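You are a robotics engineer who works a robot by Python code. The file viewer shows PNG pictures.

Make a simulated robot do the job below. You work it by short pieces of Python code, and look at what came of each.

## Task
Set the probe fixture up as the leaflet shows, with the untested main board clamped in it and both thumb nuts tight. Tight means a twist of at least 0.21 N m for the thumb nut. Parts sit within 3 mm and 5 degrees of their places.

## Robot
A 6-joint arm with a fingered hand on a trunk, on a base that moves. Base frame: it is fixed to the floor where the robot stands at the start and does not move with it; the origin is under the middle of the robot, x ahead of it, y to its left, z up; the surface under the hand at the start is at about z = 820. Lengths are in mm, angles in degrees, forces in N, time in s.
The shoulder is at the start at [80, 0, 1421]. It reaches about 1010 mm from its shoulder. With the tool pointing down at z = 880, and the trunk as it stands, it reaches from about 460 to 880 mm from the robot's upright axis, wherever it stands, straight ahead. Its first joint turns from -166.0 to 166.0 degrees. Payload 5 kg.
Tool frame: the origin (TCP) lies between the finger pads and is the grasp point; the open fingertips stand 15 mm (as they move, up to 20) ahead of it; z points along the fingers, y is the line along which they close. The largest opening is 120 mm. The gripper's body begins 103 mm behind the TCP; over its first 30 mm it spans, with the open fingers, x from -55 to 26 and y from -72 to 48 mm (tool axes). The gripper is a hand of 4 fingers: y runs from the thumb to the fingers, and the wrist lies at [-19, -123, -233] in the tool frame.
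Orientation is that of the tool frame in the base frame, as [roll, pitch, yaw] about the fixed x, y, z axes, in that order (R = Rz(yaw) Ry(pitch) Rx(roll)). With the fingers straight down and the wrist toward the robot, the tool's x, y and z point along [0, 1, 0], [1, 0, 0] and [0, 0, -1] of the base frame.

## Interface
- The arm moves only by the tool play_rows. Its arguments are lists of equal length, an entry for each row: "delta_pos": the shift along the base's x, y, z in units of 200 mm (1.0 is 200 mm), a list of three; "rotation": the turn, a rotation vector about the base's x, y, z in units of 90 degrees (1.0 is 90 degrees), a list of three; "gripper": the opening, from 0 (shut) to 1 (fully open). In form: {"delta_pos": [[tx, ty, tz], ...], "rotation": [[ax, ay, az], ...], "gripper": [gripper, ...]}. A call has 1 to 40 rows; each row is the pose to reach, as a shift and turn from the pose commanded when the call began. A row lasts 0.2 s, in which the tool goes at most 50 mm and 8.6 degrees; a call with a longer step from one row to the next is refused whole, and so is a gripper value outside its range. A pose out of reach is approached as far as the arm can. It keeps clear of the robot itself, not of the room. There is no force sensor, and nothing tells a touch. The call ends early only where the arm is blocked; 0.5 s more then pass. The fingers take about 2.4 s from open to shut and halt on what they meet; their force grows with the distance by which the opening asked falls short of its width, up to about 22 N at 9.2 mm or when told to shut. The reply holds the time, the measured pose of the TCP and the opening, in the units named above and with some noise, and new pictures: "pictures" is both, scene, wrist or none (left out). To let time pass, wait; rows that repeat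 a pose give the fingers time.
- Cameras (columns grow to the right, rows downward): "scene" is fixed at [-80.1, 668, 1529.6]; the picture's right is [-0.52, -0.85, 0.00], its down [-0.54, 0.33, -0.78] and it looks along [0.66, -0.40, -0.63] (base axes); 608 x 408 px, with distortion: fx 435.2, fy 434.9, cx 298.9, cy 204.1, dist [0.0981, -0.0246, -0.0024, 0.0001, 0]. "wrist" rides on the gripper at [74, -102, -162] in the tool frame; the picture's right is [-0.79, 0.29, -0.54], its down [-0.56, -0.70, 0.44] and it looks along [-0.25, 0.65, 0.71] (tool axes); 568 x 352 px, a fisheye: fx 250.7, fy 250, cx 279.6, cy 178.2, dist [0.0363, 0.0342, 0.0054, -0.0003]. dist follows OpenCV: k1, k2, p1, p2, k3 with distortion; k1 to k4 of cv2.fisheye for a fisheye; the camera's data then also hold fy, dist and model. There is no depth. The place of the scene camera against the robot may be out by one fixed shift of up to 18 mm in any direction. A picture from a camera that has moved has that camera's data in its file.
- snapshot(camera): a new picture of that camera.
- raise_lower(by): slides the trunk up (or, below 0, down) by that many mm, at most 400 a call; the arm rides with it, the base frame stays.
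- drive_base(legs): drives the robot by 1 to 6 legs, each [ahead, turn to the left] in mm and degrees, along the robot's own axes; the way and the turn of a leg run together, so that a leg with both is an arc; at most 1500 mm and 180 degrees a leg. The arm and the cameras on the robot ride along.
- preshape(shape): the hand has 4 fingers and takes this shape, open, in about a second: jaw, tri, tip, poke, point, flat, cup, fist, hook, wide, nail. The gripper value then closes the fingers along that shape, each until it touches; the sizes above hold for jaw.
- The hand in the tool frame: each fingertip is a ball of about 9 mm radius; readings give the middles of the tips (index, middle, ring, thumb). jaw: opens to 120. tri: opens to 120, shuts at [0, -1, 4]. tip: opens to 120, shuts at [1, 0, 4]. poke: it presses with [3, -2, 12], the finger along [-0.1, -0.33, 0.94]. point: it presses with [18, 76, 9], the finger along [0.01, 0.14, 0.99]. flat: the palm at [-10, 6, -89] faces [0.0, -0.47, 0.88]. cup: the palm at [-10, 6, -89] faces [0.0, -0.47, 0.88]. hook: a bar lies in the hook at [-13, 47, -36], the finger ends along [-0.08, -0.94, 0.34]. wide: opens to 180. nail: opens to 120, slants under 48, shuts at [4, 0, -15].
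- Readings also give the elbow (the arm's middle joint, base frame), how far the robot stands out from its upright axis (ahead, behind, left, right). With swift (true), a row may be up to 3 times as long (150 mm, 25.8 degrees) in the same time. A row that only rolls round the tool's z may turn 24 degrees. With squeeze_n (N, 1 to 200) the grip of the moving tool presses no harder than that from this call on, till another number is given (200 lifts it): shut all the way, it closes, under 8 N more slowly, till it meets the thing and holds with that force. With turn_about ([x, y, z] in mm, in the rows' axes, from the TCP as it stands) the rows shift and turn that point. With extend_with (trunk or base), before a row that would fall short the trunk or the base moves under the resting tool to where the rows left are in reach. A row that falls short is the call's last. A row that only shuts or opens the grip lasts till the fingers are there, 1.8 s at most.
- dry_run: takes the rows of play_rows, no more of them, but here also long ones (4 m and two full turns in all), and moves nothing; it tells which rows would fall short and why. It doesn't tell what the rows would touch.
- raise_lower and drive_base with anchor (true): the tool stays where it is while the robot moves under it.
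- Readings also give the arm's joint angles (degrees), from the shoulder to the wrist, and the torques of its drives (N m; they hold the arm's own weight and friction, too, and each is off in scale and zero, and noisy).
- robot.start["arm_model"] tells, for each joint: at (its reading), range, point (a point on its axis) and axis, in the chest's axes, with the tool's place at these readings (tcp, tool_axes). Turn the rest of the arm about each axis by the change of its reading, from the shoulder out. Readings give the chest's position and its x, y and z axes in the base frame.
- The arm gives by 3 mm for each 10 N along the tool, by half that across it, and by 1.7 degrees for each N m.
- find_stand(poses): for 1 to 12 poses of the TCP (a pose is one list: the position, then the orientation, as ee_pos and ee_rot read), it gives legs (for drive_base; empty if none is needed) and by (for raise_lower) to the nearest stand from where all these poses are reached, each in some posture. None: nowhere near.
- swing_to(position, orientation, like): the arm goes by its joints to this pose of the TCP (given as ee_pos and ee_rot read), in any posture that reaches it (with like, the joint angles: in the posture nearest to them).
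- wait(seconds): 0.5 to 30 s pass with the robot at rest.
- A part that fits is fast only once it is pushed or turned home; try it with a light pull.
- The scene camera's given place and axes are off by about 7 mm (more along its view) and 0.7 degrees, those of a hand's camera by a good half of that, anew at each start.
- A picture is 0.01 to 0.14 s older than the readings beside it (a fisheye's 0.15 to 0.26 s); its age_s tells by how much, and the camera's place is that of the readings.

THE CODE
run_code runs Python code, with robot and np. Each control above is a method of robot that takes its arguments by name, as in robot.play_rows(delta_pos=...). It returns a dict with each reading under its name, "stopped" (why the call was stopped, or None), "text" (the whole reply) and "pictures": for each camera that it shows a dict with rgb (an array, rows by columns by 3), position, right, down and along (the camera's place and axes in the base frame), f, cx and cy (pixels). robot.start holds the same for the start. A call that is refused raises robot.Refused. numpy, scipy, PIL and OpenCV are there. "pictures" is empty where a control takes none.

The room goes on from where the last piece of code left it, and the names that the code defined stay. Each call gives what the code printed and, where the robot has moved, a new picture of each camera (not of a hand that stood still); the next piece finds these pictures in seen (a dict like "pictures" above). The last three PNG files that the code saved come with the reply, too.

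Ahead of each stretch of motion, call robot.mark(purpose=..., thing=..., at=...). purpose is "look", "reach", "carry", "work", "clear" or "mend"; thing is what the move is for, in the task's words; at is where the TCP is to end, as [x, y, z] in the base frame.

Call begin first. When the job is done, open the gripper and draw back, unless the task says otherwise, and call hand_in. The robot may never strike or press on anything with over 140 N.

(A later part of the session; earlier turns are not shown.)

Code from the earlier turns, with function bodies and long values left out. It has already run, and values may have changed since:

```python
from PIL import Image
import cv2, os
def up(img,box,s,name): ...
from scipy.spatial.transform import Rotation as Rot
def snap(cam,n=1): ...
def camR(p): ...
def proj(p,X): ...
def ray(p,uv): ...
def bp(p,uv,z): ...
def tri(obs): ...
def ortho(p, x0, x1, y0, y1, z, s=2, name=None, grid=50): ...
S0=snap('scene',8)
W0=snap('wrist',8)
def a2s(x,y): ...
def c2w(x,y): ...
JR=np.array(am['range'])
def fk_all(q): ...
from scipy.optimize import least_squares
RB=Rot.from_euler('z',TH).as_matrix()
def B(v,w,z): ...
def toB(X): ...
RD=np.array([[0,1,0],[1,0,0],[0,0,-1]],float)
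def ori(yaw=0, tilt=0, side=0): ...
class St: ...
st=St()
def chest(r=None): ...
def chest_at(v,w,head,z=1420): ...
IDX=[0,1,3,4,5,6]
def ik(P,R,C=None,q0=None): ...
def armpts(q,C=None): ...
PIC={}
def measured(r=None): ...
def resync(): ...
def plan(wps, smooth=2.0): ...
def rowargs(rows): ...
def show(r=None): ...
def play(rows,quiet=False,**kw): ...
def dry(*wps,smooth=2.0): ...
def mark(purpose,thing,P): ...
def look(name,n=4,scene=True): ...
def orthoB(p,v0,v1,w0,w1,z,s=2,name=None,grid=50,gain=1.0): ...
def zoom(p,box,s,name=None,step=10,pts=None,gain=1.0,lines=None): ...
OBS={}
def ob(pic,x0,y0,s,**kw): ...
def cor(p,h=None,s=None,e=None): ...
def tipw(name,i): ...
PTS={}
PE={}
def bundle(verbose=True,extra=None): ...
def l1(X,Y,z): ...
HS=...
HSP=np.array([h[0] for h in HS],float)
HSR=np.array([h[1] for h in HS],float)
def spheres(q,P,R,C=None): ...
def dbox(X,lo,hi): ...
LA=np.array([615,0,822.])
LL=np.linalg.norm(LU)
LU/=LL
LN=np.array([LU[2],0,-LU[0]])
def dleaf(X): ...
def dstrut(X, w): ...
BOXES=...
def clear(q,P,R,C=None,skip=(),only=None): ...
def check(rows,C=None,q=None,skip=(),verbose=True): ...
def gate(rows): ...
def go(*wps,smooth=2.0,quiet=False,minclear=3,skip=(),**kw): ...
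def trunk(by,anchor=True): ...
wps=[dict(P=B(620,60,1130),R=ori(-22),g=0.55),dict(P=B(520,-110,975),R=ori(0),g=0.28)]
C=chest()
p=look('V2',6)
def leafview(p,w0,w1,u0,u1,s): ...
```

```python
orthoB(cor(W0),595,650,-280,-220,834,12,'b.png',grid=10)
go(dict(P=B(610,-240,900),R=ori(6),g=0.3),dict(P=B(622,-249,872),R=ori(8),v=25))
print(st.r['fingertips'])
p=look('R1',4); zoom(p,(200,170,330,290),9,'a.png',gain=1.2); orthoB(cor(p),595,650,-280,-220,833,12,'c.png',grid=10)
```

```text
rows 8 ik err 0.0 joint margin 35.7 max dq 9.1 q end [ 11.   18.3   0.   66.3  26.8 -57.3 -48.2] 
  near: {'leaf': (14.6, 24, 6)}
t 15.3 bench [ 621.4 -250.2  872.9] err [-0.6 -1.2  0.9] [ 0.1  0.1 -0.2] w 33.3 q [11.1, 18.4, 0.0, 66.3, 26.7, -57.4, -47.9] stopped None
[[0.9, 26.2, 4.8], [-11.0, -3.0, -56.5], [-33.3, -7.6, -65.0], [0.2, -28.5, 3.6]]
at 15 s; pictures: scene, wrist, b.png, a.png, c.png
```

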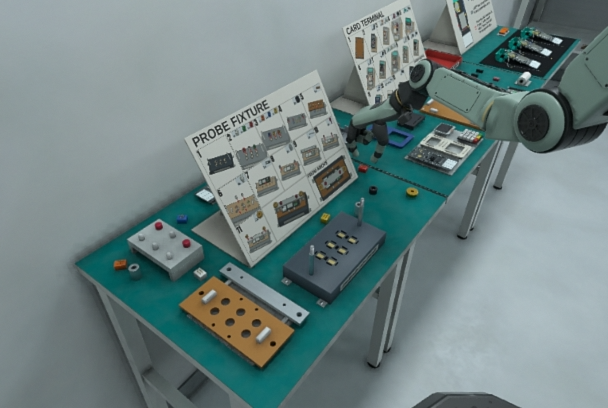

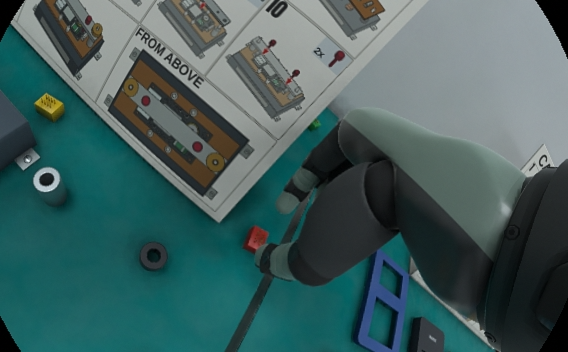

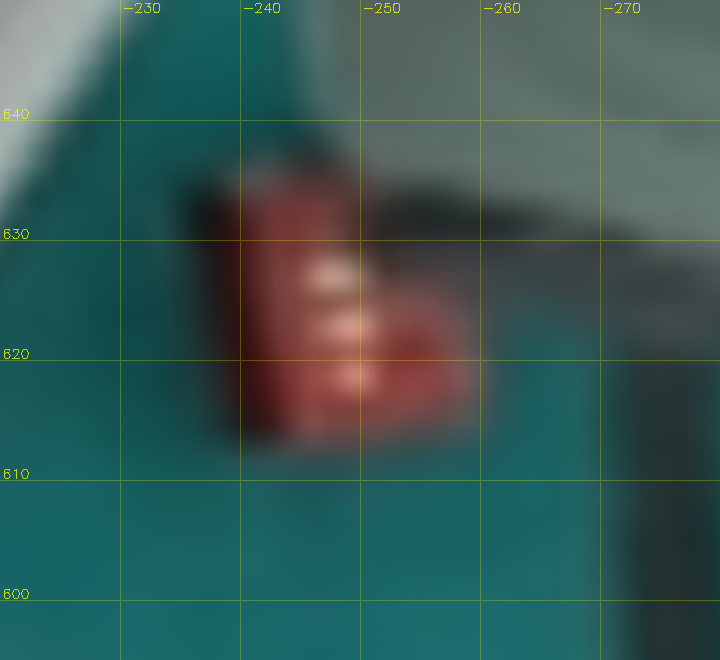

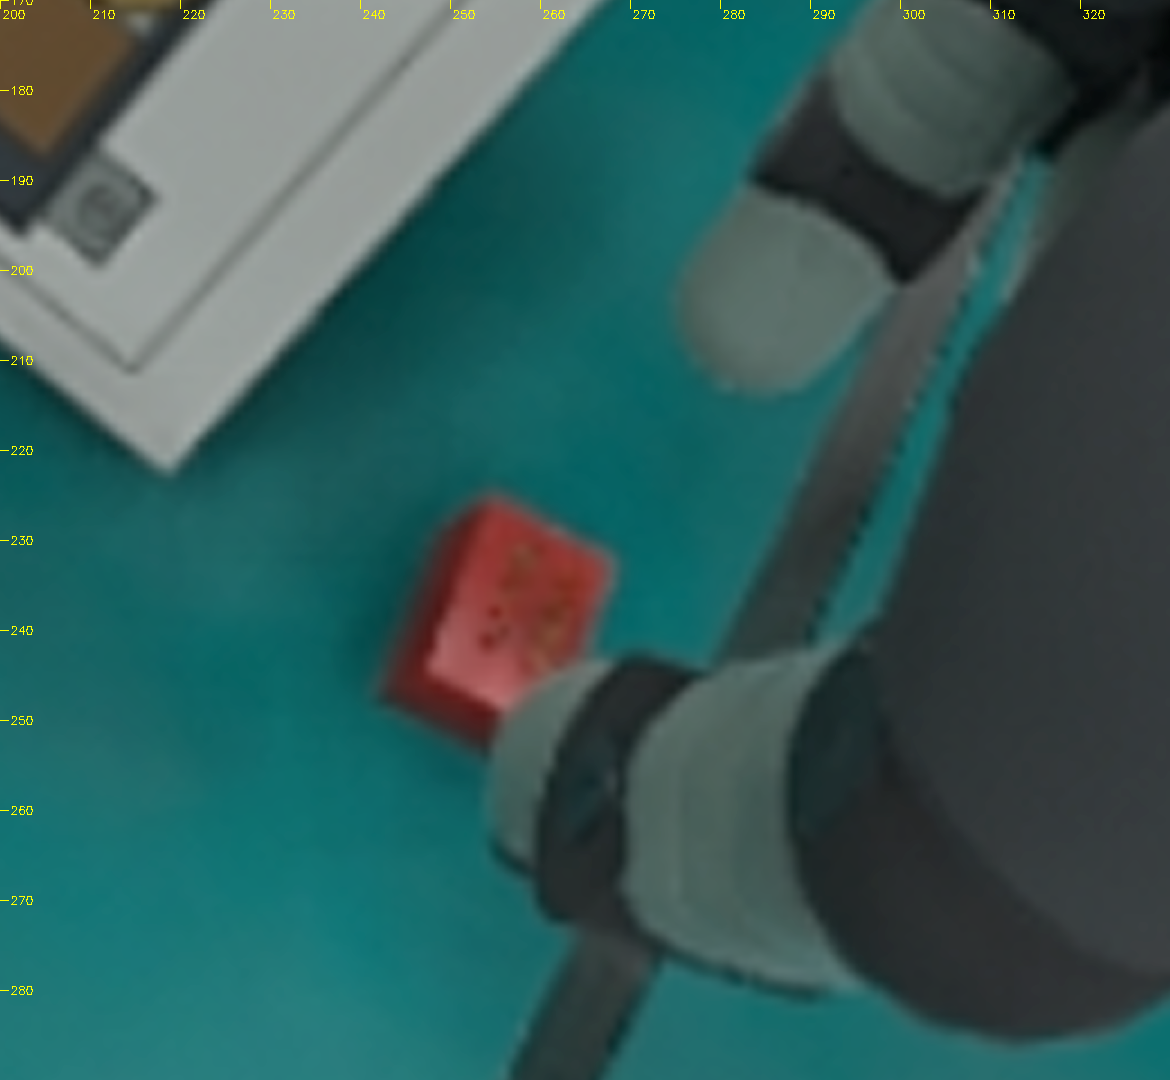

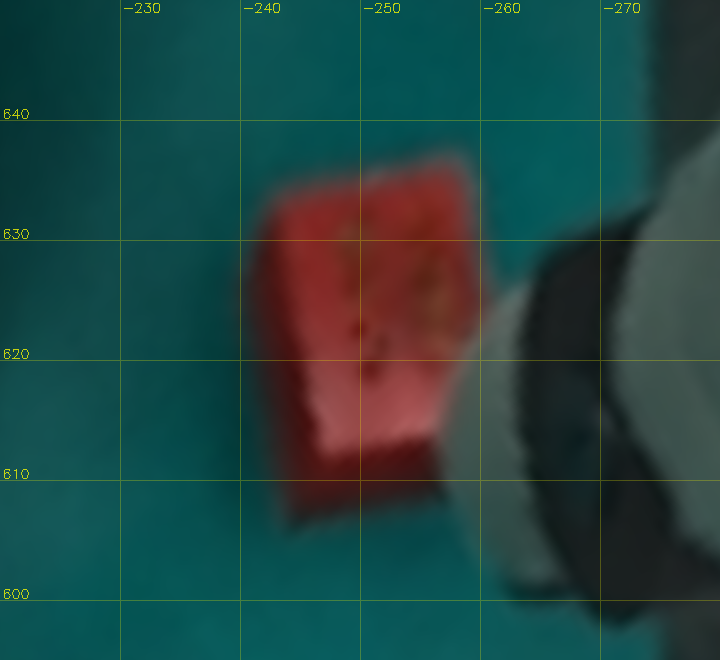

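```python
zoom(PIC['R1'],(0,10,330,290),4.5,'a.png',gain=1.3)
from scipy.ndimage import map_coordinates
def edgefit(model,x0,pics,prior=None,rng=(2.5,1.5,1.2),minamp=6,masks=None,verbose=True):
    """model(x)-> list of (X (n,3) base frame, T (n,3) tangents), one for each picture"""
    x=np.array(x0,float); x00=x.copy(); prior=np.full(len(x),50.) if prior is None else np.array(prior,float)
    for R_ in rng:
        data=[]
        for j,(p,(X,T)) in enumerate(zip(pics,model(x))):
            u=proj(p,X); t=proj(p,X+0.2*T)-u; t/=np.linalg.norm(t,axis=1)[:,None]+1e-9; n=np.c_[-t[:,1],t[:,0]]
            s=np.arange(-R_-0.5,R_+0.51,0.125); img=p['rgb'].astype(float); prof=0
            for dt in (-0.5,0,0.5):
                G=u[:,None,:]+s[None,:,None]*n[:,None,:]+dt*t[:,None,:]
                prof=prof+np.stack([map_coordinates(img[...,c],[G[...,1],G[...,0]],order=3,mode='nearest') for c in range(3)],-1)/3
            d=prof[:,8:]-prof[:,:-8]; g=np.sqrt((d.mean(-1))**2+0.3*((d-d.mean(-1,keepdims=True))**2).mean(-1)); ss=s[4:-4]
            k=g.argmax(1); amp=g.max(1); ok=(amp>minamp)&(k>0)&(k<len(ss)-1)&(u[:,0]>2)&(u[:,1]>2)&(u[:,0]<img.shape[1]-3)&(u[:,1]<img.shape[0]-3)
            if masks is not None and masks[j] is not None: ok&=masks[j](u)
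            data.append((u+ss[k][:,None]*n,n,ok,np.minimum(amp/25,1)))
        def f(x):
            r=[(((proj(p,X)-e)*n).sum(1)*w)[ok]/0.25 for p,(X,T),(e,n,ok,w) in zip(pics,model(x),data)]
            return np.concatenate(r+[(x-x00)/prior])
        s_=least_squares(f,x,loss='cauchy',f_scale=1.5); x=s_.x
    if verbose: print('fit',np.round(x,2).tolist(),'n',[int(d[2].sum()) for d in data],'mad px',round(float(np.median(np.abs(s_.fun))*0.25),2))
    edgefit.pts=[d[0][d[2]] for d in data]
    return x
def seg(a,b,n=None,m=0.12):
    a=np.array(a,float); b=np.array(b,float); L=np.linalg.norm(b-a); n=n or max(3,int(L/1.5))
    m=min(m,2.0/L); t=np.linspace(m,1-m,n); return a+(b-a)*t[:,None],np.tile((b-a)/L,(n,1))
def cat(L): return np.concatenate([l[0] for l in L]),np.concatenate([l[1] for l in L])
def boxcorners(c,R,L,W,H):
    # c: middle of the top face; R columns: long, wide, up
    return np.array([c+R@[a*L/2,b*W/2,z] for z in (0,-H) for a,b in ((1,1),(1,-1),(-1,-1),(-1,1))])
def boxedges(K,vis,nn=None):
    E=[(i,(i+1)%4) for i in range(4)]
    for i in range(4):
        if vis[i]: E.append((4+i,4+(i+1)%4))
        if vis[i] or vis[i-1]: E.append((i,i+4))
    return E
def sidevis(K,cam):
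    c=K[:4].mean(0); out=[]
    for i in range(4):
        m=(K[i]+K[(i+1)%4])/2; n=(m-c)/np.linalg.norm(m-c); out.append((cam-m)@n/np.linalg.norm(cam-m)>0.12)
    return out
def Rz(a): return Rot.from_euler('z',a,degrees=True).as_matrix()
def fitbox(pics,v,w,z,yaw,L=22,W=16,H=12,prior=(3,3,0.01,10,0.01,0.01,0.01),masks=None,show_='b.png',half=30,**kw):
    def Kf(x): return boxcorners(B(*x[:3]),RB@Rz(x[3]),*x[4:7])
    x0=[v,w,z,yaw,L,W,H]; Es=[boxedges(Kf(x0),sidevis(Kf(x0),p['position'])) for p in pics]; K0=Kf(x0)
    def model(x):
        K=Kf(x); return [cat([seg(K[a],K[b],max(3,int(np.linalg.norm(K0[a]-K0[b])/1.5))) for a,b in E]) for E in Es]
    x=edgefit(model,x0,pics,prior,masks=masks,**kw)
    if show_:
        K=Kf(x); ims=[]
        for p,E in zip(pics,Es):
            u=proj(p,K); c=u.mean(0).round(); ims.append(zoom(p,(c[0]-half,c[1]-half,c[0]+half,c[1]+half),(700 if len(pics)<3 else 470)//(2*half),lines=[proj(p,np.linspace(K[a],K[b],8)) for a,b in E],gain=1.3))
        Image.fromarray(np.hstack(ims)).save(show_)
    return x
x=fitbox([cor(PIC['R1']),cor(W0),cor(S0)],624,-251,833,9,prior=(3,3,3,10,1,1,1),masks=[lambda u:~((u[:,0]>253)&(u[:,1]>242)),lambda u:~((u[:,0]>236)&(u[:,1]<321)),None],half=20)
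```

```text
fit [625.17, -253.16, 832.26, 11.08, 22.24, 16.92, 12.56] n [67, 47, 92] mad px 0.15
at 15 s; pictures: a.png, b.png
```

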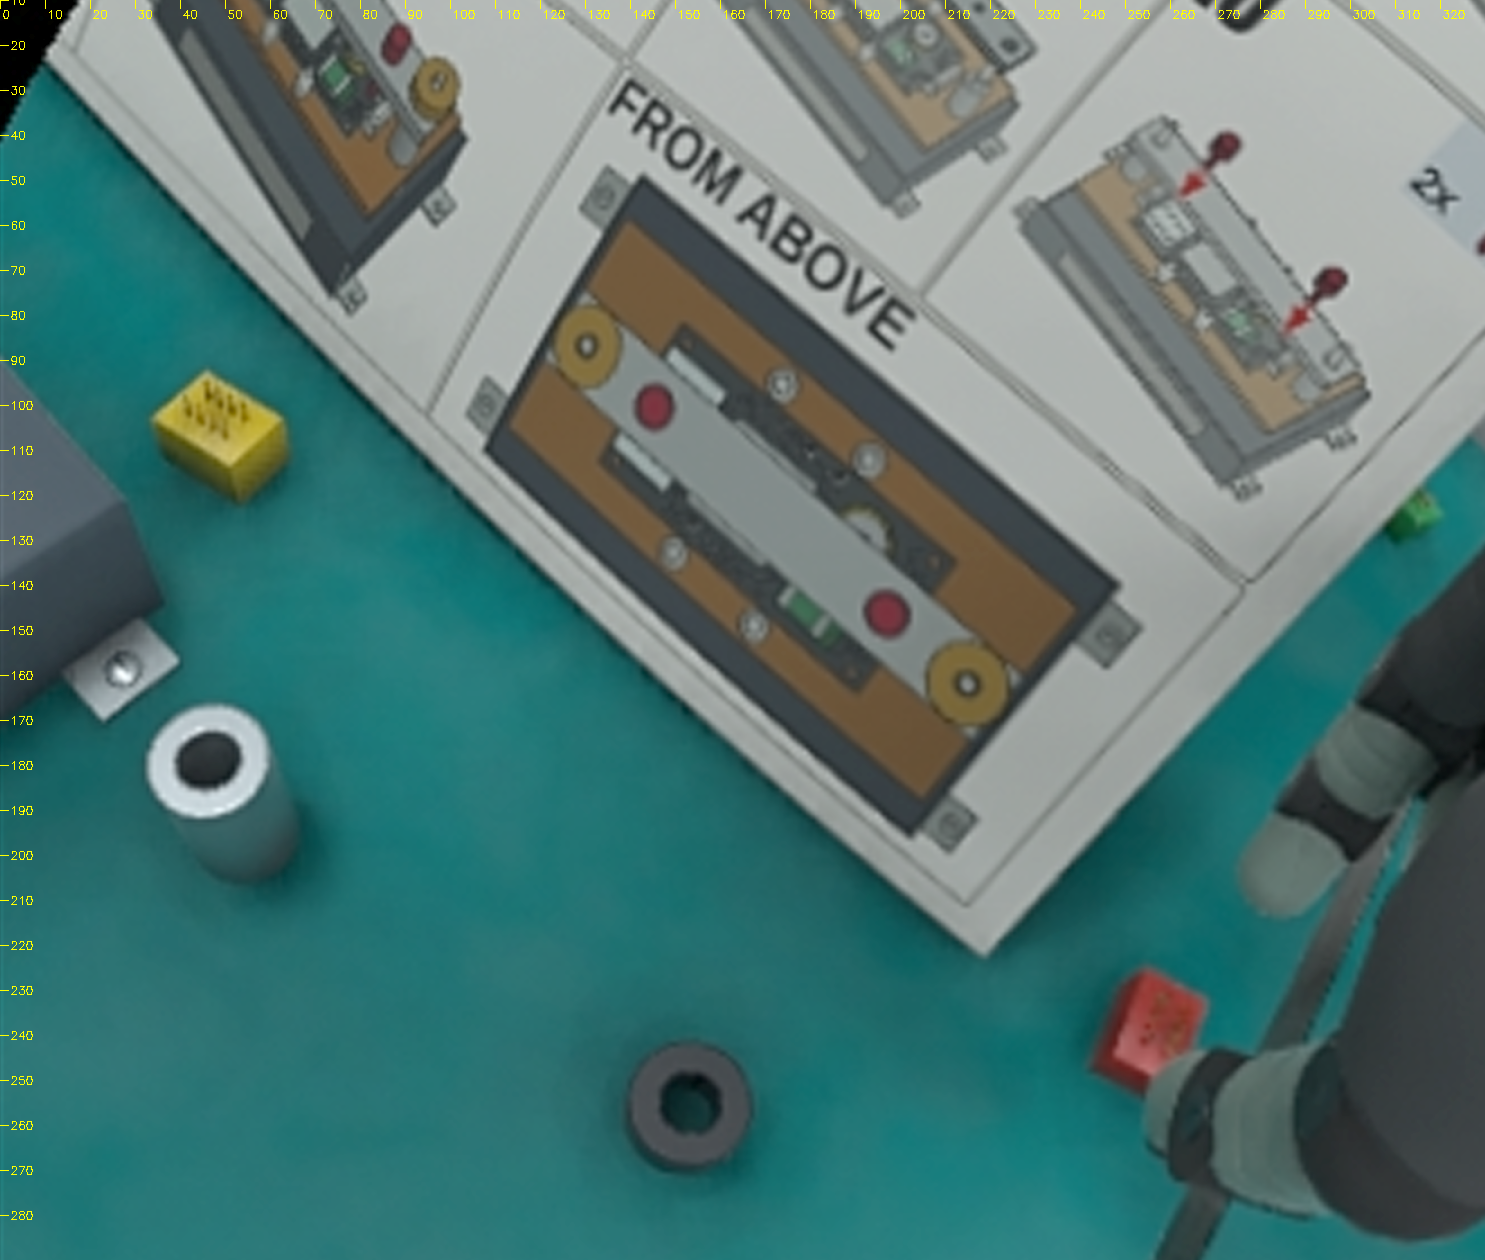

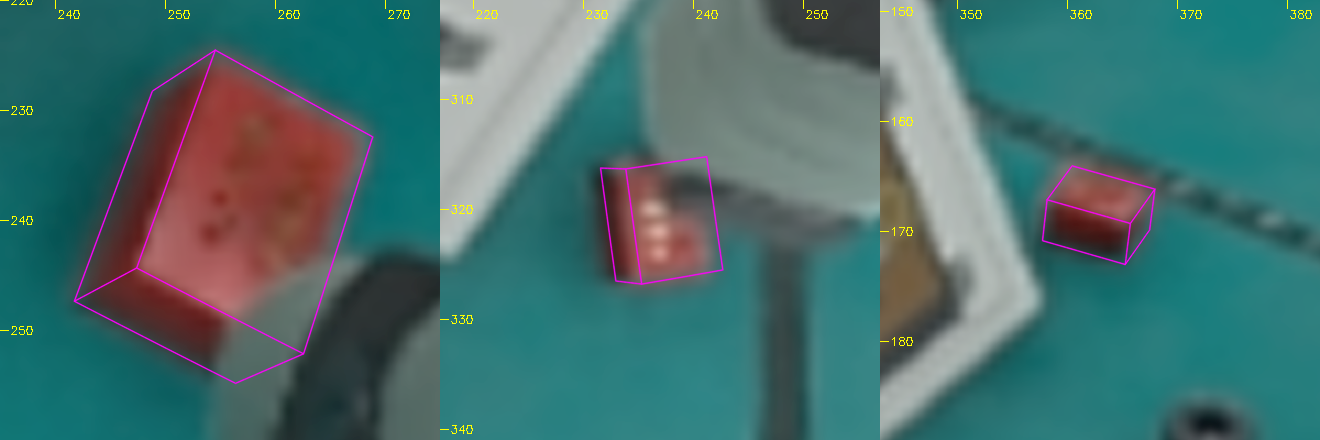

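```python
ob('R1',0,10,4.5,greyA=(209,760),blkA=(690,1103),lr1=(654,406),lr2=(887,613),leafBR=(985,957),baseBR=(125,503),tabRB=(124,668),lr4=(397,42),lnL=(587,345),lnR=(967,685))
ob('V2',0,90,6,tabRB=(1095,806),tabRF=(888,1173))
ob('V2',0,0,3.4,lnL=(812,568))
ob('W0',0,120,4.5,lnL=(677,832),lnR=(930,864))
OBS.pop('red'); PTS.pop('red',None); OBS.pop('tabBL'); OBS['leafBR'].pop('S')
FW=[('R1',0,(200+769/9,170+305/9))]
bundle(False)
for k in ('padBL','padBM','padBR','padFL','padFM','padFR','blkA','greyA','tabRB','leafBR','postR_top','footBL'): print(k,toB(PTS[k]))
p=cor(PIC['R1']); print(proj(p,tipw('R1',0)),FW,proj(p,tipw('R1',3)))
def pe(n): return cor(PIC[n],e=PE.get(n))
x=fitbox([pe('R1'),pe('W0'),cor(S0)],625,-253,832.5,10,prior=(3,3,3,10,.01,.01,.01),L=22.3,W=16.3,H=12.2,masks=[lambda u:~((u[:,0]>253)&(u[:,1]>242)),lambda u:~((u[:,0]>236)&(u[:,1]<321)),None],half=20)
y=fitbox([pe('R1'),pe('V2'),pe('W0'),cor(S0),pe('V1')],583.5,-17,832.5,-76,prior=(3,3,3,10,1,1,1),half=20,show_='c.png')
```

```text
h [0.17, 3.38, -4.57, -0.21, 0.13, -0.03] sd [1.02, 0.94, 1.51, 0.11, 0.14, 0.13] 
s [21.1, 0.81, 5.15, 0.66, -0.08, 0.17]
{'L1': 0.22, 'R1': 0.09, 'S': 0.17, 'V1': 0.19, 'V2': 0.17, 'W0': 0.13, 'FT': 0.56, 'FW': 1.95}
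padBL [503.3 110.5 852.7]
padBM [504.1  70.3 853.3]
padBR [504.8  30.2 852.9]
padFL [474.7 109.7 852.9]
padFM [475.5  69.6 853.9]
padFR [476.2  29.6 853.8]
blkA [ 551.3 -186.2  832.5]
greyA [534.5 -89.8 848.6]
tabRB [537.9 -47.7 820.7]
leafBR [ 614.6 -213.3  825.8]
postR_top [491.3 -22.2 932.1]
footBL [808.  208.5 821.4]
[[282.7 204. ]] [('R1', 0, (285.44444444444446, 203.88888888888889))] [[264.3 257.2]]
fit [623.94, -251.48, 833.07, 11.67, 22.3, 16.3, 12.2] n [67, 57, 91] mad px 0.17
fit [582.41, -16.87, 832.7, -75.77, 22.19, 16.14, 13.19] n [93, 71, 48, 84, 66] mad px 0.08
at 15 s; pictures: b.png
```

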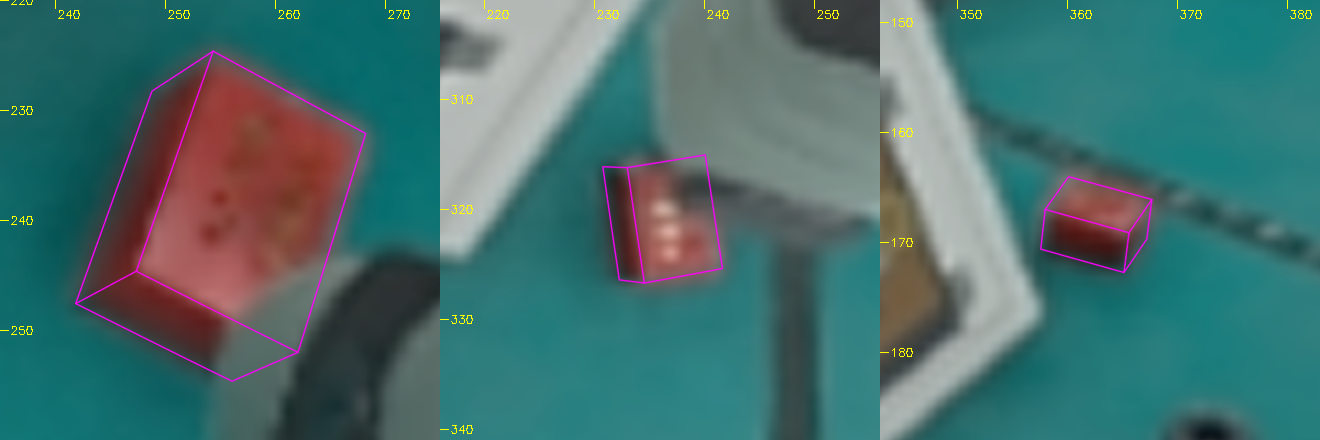

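```python
def circ(p,X,r,n=40):
    d=X-p['position']; d/=np.linalg.norm(d); a=np.cross(d,[0,0,1.]); a/=np.linalg.norm(a); b=np.cross(d,a); t=np.linspace(0,2*np.pi,n)
    return proj(p,X+r*(np.cos(t)[:,None]*a+np.sin(t)[:,None]*b))
ims=[]
for n in ('V2','R1'):
    s=cor(PIC[n]['scene']); c=proj(s,(tipw(n,0)+tipw(n,3))/2)[0].round()
    a=zoom(s,(c[0]-25,c[1]-30,c[0]+25,c[1]+15),14,lines=[circ(s,tipw(n,i),9) for i in (0,3)],gain=1.4)
    w=pe(n); b=zoom(w,(235,180,335,270),7,lines=[circ(w,tipw(n,i),9) for i in (0,3)],gain=1.4)
    ims.append(np.hstack([a,b]))
Image.fromarray(np.vstack(ims)).save('a.png')
```

```text
at 15 s; pictures: a.png
```

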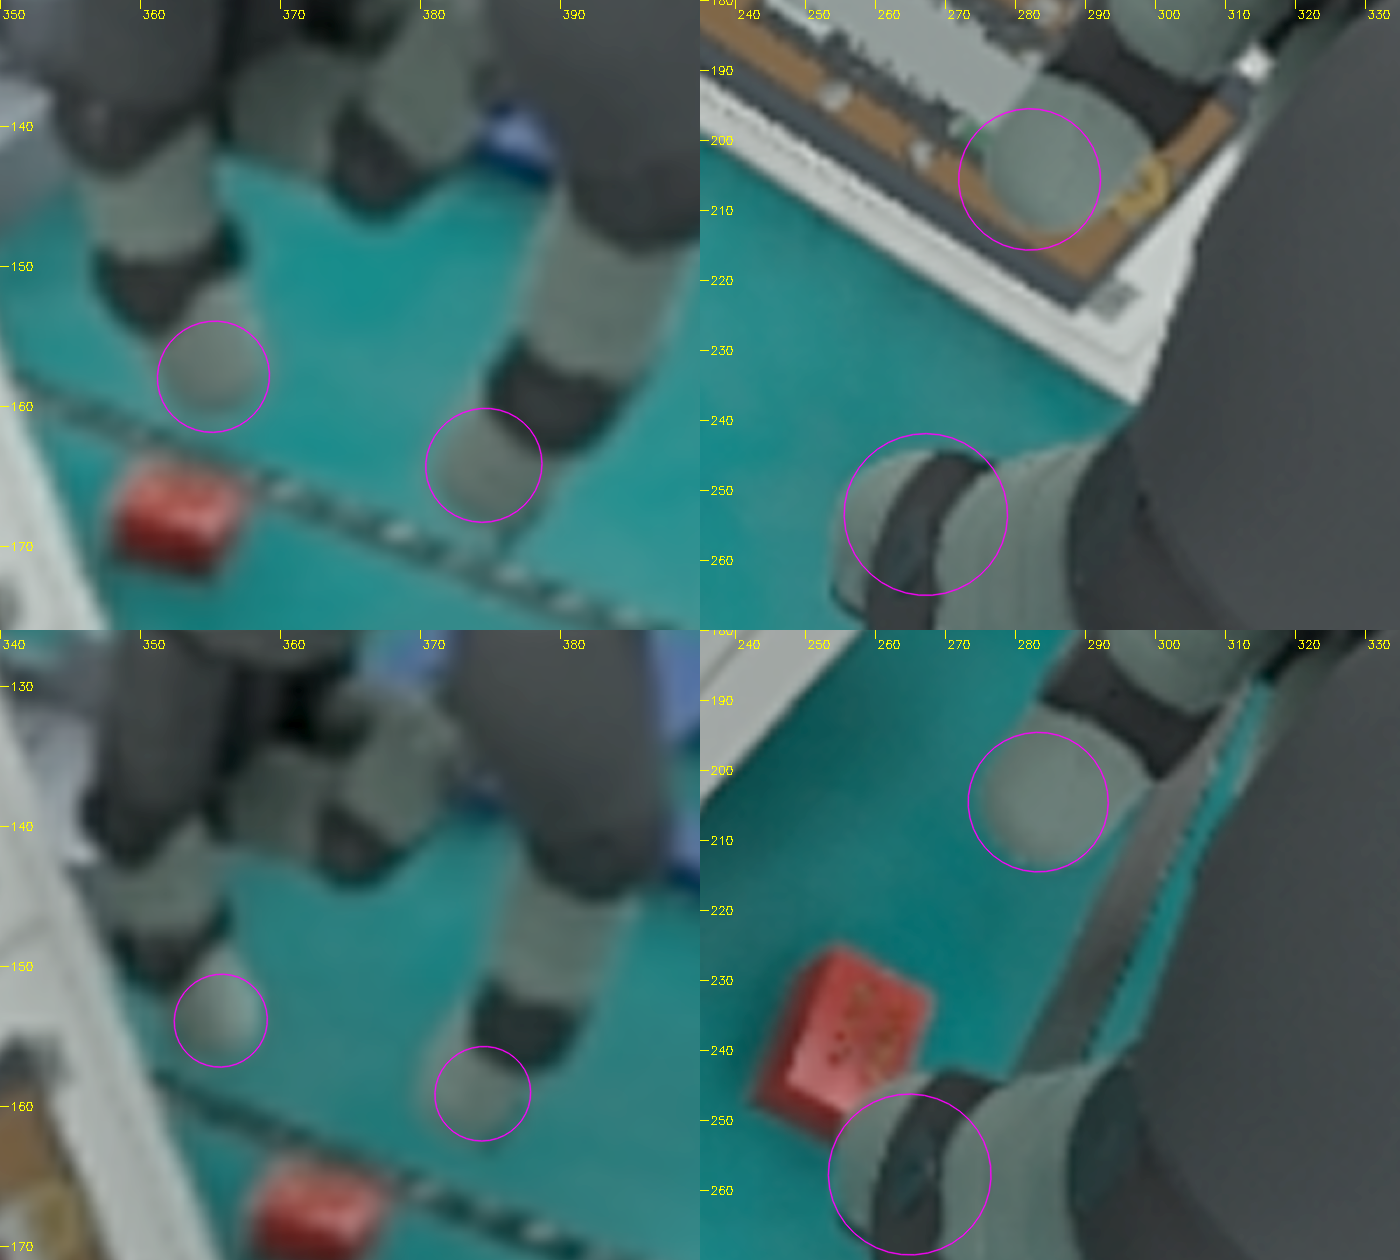

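```python
def tips(r=None):
    f=np.array((r or st.r)['fingertips']); print('tips',f[0],f[3],'mid',(f[0]+f[3])/2,'gap',round(np.linalg.norm(f[0]-f[3])-18,1),'width',(r or st.r)['gripper_width']); return (f[0]+f[3])/2
def grip(g,sq=None,n=1):
    kw={} if sq is None else dict(squeeze_n=sq)
    return play([(st.P.copy(),st.R.copy(),g)]*n,**kw)
R=ori(11); G=B(624,-251.5,832.8)-R@np.array([0.5,-1.0,0])-B(-0.3,-0.6,0.3)
go(dict(P=G+[0,0,12],R=R,v=20),dict(P=G,v=8),smooth=1.5); tips()
p=look('R2',3)
grip(0.0,10); tips()
p2=look('R3',3)
Image.fromarray(np.hstack([zoom(q,(235,185,315,275),9,gain=1.4) for q in (p,p2)])).save('a.png')
Image.fromarray(np.hstack([zoom(q['scene'],(340,140,390,185),14,gain=1.4) for q in (p,p2)])).save('b.png')
```

```text
rows 5 ik err 0.0 joint margin 51.7 max dq 4.8 q end [ 11.5  22.    0.   53.7  31.5 -51.1 -57.2] 
  near: {'leaf': (13.2, 26, 2), 'table': (20.5, 21, 4)}
t 16.5 bench [ 626.4 -252.2  834.6] err [ 1.1 -1.   2.1] [ 0.1 -0.1 -0.3] w 33.9 q [11.6, 22.1, 0.0, 54.0, 31.4, -51.4, -56.8] stopped None
tips [ 0.5 25.1  5. ] [  0.2 -28.5   3.6] mid [ 0.3 -1.7  4.3] gap 35.6 width 33.9
t 17.2 bench [ 627.6 -252.2  836.4] err [ 2.2 -1.   3.9] [ 0.1 -0.2 -0.3] w 24.2 q [11.6, 22.2, 0.0, 53.9, 31.5, -51.3, -56.8] stopped None
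tips [ 0.9 23.5  5.1] [  0.1 -21.1   3.9] mid [0.5 1.2 4.5] gap 26.6 width 24.2
at 17 s; pictures: scene, wrist, a.png, b.png
```

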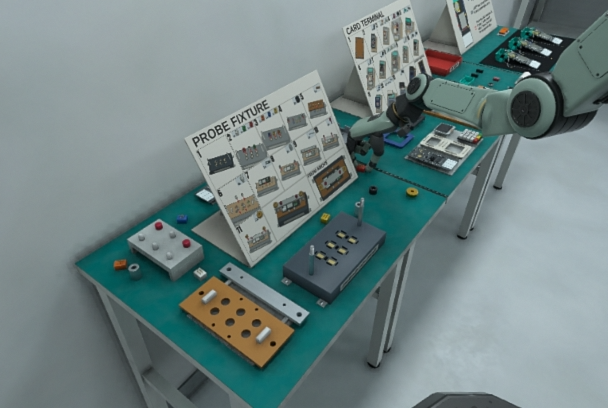

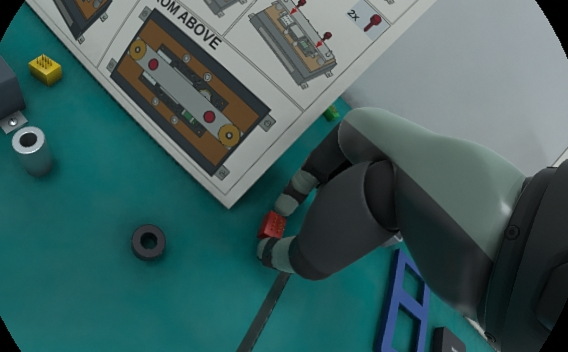

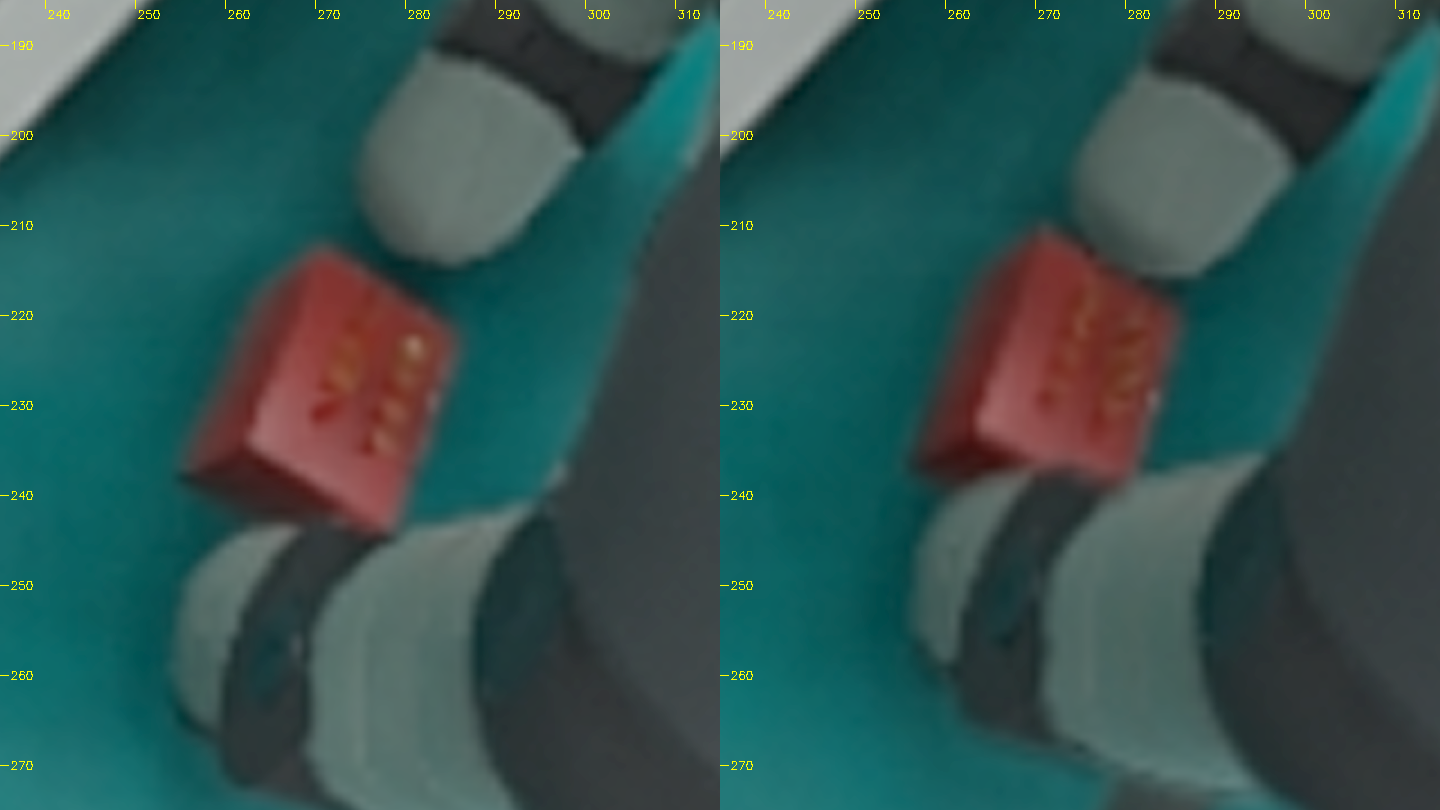

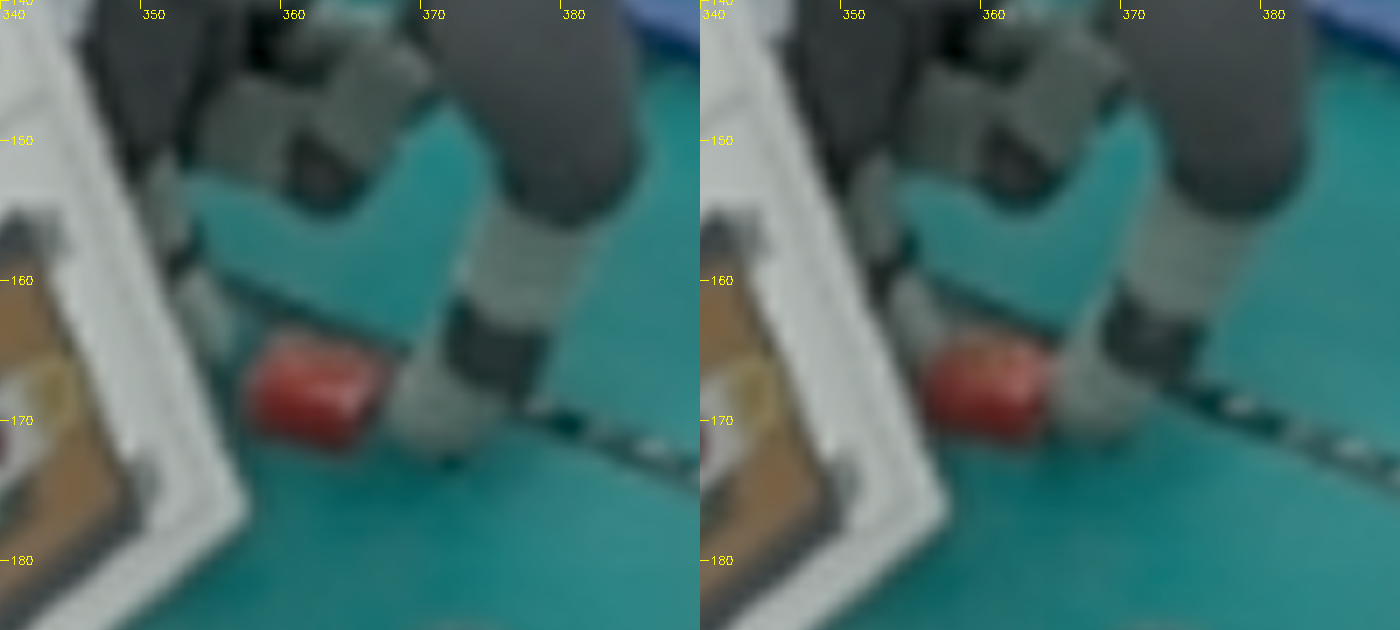

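```python
mark('carry','red probe block',B(503,110,868))
go(dict(P=st.P+[0,0,10],v=4),dict(P=st.P+B(-8,0,45),v=15),smooth=1.5); tips()
p=look('R4',4)
Image.fromarray(np.hstack([zoom(q,(235,185,315,275),9,gain=1.4) for q in (PIC['R3'],p)])).save('a.png')
zoom(p['scene'],(340,130,390,185),14,'b.png',gain=1.4)
```

```text
rows 7 ik err 0.0 joint margin 52.0 max dq 3.9 q end [ 12.1  18.5   0.   66.9  28.4 -59.9 -51.9] 
  near: {'leaf': (13.2, 26, 0), 'table': (21.6, 21, 0)}
t 19.3 bench [ 617.8 -251.1  878.2] err [0.4 0.1 0.7] [-0.   0.2 -0.3] w 17.0 q [12.0, 18.4, 0.0, 67.2, 28.1, -60.0, -51.3] stopped None
tips [ 1.9 16.7  5.1] [ -0.6 -17.9   3.3] mid [ 0.6 -0.6  4.2] gap 16.7 width 17.0
at 19 s; pictures: scene, wrist, a.png, b.png
```

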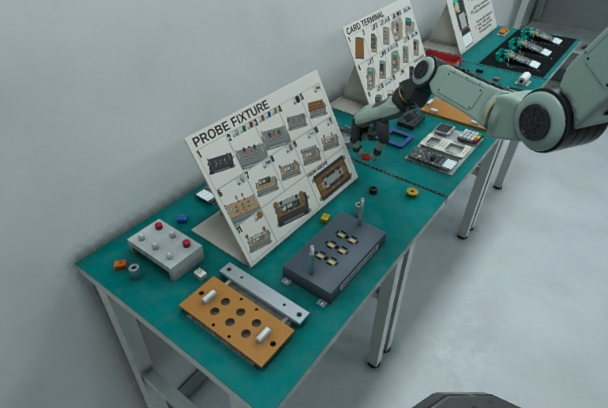

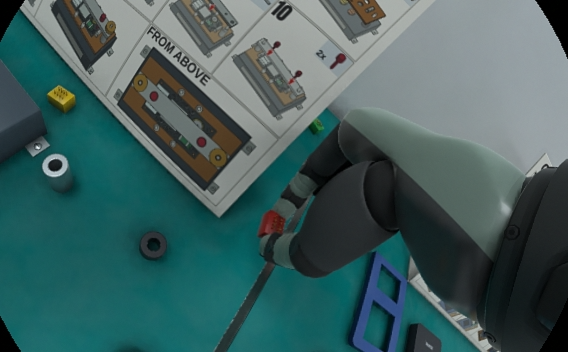

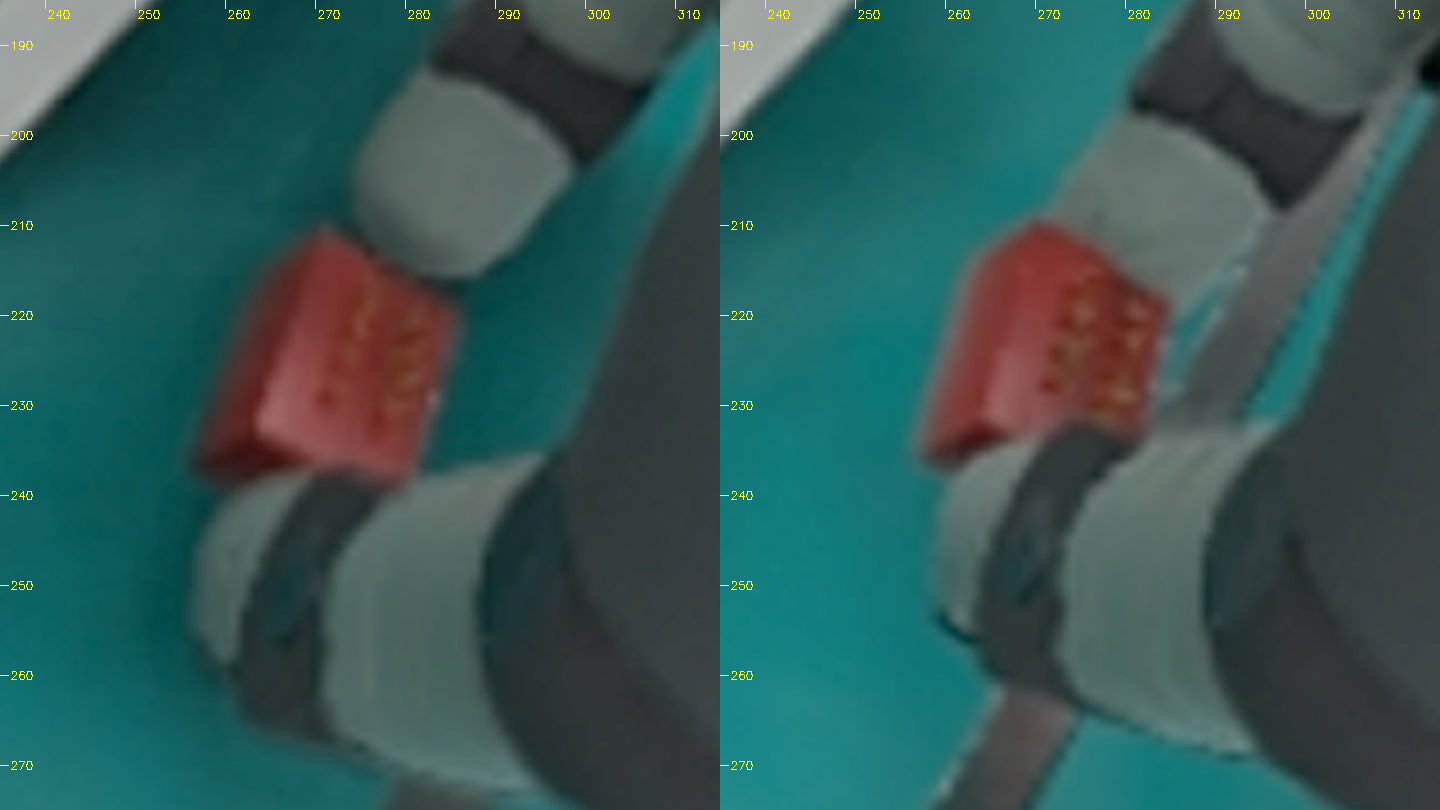

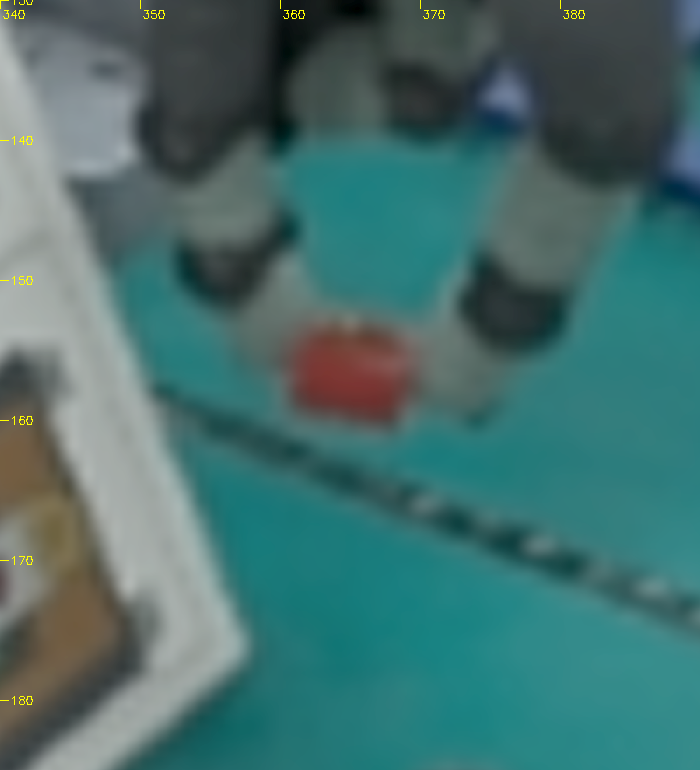

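```python
def toolpose(p):
    # tool pose that belongs to a wrist picture
    return measured(p['r'])
from matplotlib.path import Path as MPath
def outside(*polys):
    Ps=[MPath(np.array(q,float)) for q in polys]
    return lambda u:~np.any([P.contains_points(u) for P in Ps],axis=0)
def fitheld(p,x0,dims=(22.3,16.3,13.0),mask=None,smask=None,usescene=True,prior=(3,3,1.0,6,6,10),show_='b.png',half=22):
    # x: top-face middle in tool axes, tilt about tool x, tool y, and heading of the long side from tool y (about up)
    P,R=toolpose(p); pics=[cor(p)]+([cor(p['scene'])] if usescene else [])
    def pose(x):
        Rl=Rot.from_rotvec(np.radians([x[3],x[4],0])).as_matrix()@RD.T@Rz(x[5]); return P+R@x[:3],R@Rl
    def Kf(x): c,Rb=pose(x); return boxcorners(c,Rb,*dims)
    K0=Kf(np.array(x0,float)); Es=[boxedges(K0,sidevis(K0,q['position'])) for q in pics]
    def model(x):
        K=Kf(x); return [cat([seg(K[a],K[b],max(3,int(np.linalg.norm(K0[a]-K0[b])/(1.2 if j==0 else 2.5)))) for a,b in E]) for j,E in enumerate(Es)]
    x=edgefit(model,x0,pics,prior,masks=[mask,smask][:len(pics)])
    K=Kf(x); ims=[]
    for q,E in zip(pics,Es):
        c=proj(q,K).mean(0).round(); ims.append(zoom(q,(c[0]-half,c[1]-half,c[0]+half,c[1]+half),700//(2*half),lines=[proj(q,np.linspace(K[a],K[b],8)) for a,b in E],gain=1.3))
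    Image.fromarray(np.hstack(ims)).save(show_); return x
TH_red=outside([(258,238),(268,233),(275,230.5),(300,230),(300,270),(255,270)])
xh=fitheld(PIC['R4'],[0,0,3.5,0,0,0],mask=TH_red,prior=(3,3,2,6,6,10))
xh2=fitheld(PIC['R4'],[0,0,3.5,0,0,0],mask=TH_red,usescene=False,show_='c.png')
orthoB(pe('V2'),455,525,10,130,853,11,'a.png',grid=10,gain=1.3)
```

```text
Traceback (most recent call last):
  File "code22", line 4, in <module>
    from matplotlib.path import Path as MPath
ModuleNotFoundError: No module named 'matplotlib'
at 19 s; pictures: none, as the robot has not moved
```

```python
def outside(*polys):
    Ps=[np.array(q,np.float32) for q in polys]
    return lambda u:np.array([all(cv2.pointPolygonTest(P,(float(a),float(b)),False)<0 for P in Ps) for a,b in u])
def fitheld(p,x0,dims=(22.3,16.3,13.0),mask=None,smask=None,usescene=True,prior=(3,3,1.0,6,6,10),show_='b.png',half=22):
    # x: top-face middle in tool axes, tilt about tool x, tool y, and heading of the long side from tool y (about up)
    P,R=toolpose(p); pics=[cor(p)]+([cor(p['scene'])] if usescene else [])
    def pose(x):
        Rl=Rot.from_rotvec(np.radians([x[3],x[4],0])).as_matrix()@RD.T@Rz(x[5]); return P+R@x[:3],R@Rl
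    def Kf(x): c,Rb=pose(x); return boxcorners(c,Rb,*dims)
    K0=Kf(np.array(x0,float)); Es=[boxedges(K0,sidevis(K0,q['position'])) for q in pics]
    def model(x):
        K=Kf(x); return [cat([seg(K[a],K[b],max(3,int(np.linalg.norm(K0[a]-K0[b])/(1.2 if j==0 else 2.5)))) for a,b in E]) for j,E in enumerate(Es)]
    x=edgefit(model,x0,pics,prior,masks=[mask,smask][:len(pics)])
    K=Kf(x); ims=[]
    for q,E in zip(pics,Es):
        c=proj(q,K).mean(0).round(); ims.append(zoom(q,(c[0]-half,c[1]-half,c[0]+half,c[1]+half),700//(2*half),lines=[proj(q,np.linspace(K[a],K[b],8)) for a,b in E],gain=1.3))
    Image.fromarray(np.hstack(ims)).save(show_); return x
TH_red=outside([(258,238),(268,233),(275,230.5),(300,230),(300,270),(255,270)])
xh=fitheld(PIC['R4'],[0,0,3.5,0,0,0],mask=TH_red,prior=(3,3,2,6,6,10))
xh2=fitheld(PIC['R4'],[0,0,3.5,0,0,0],mask=TH_red,usescene=False,show_='c.png')
orthoB(pe('V2'),455,525,10,130,853,11,'a.png',grid=10,gain=1.3)
```

```text
fit [2.26, 2.51, 3.4, 12.86, 1.12, 3.97] n [67, 45] mad px 0.19
fit [0.52, 0.47, 3.11, 1.18, -4.24, -6.24] n [39] mad px 0.12
at 19 s; pictures: b.png, c.png, a.png
```

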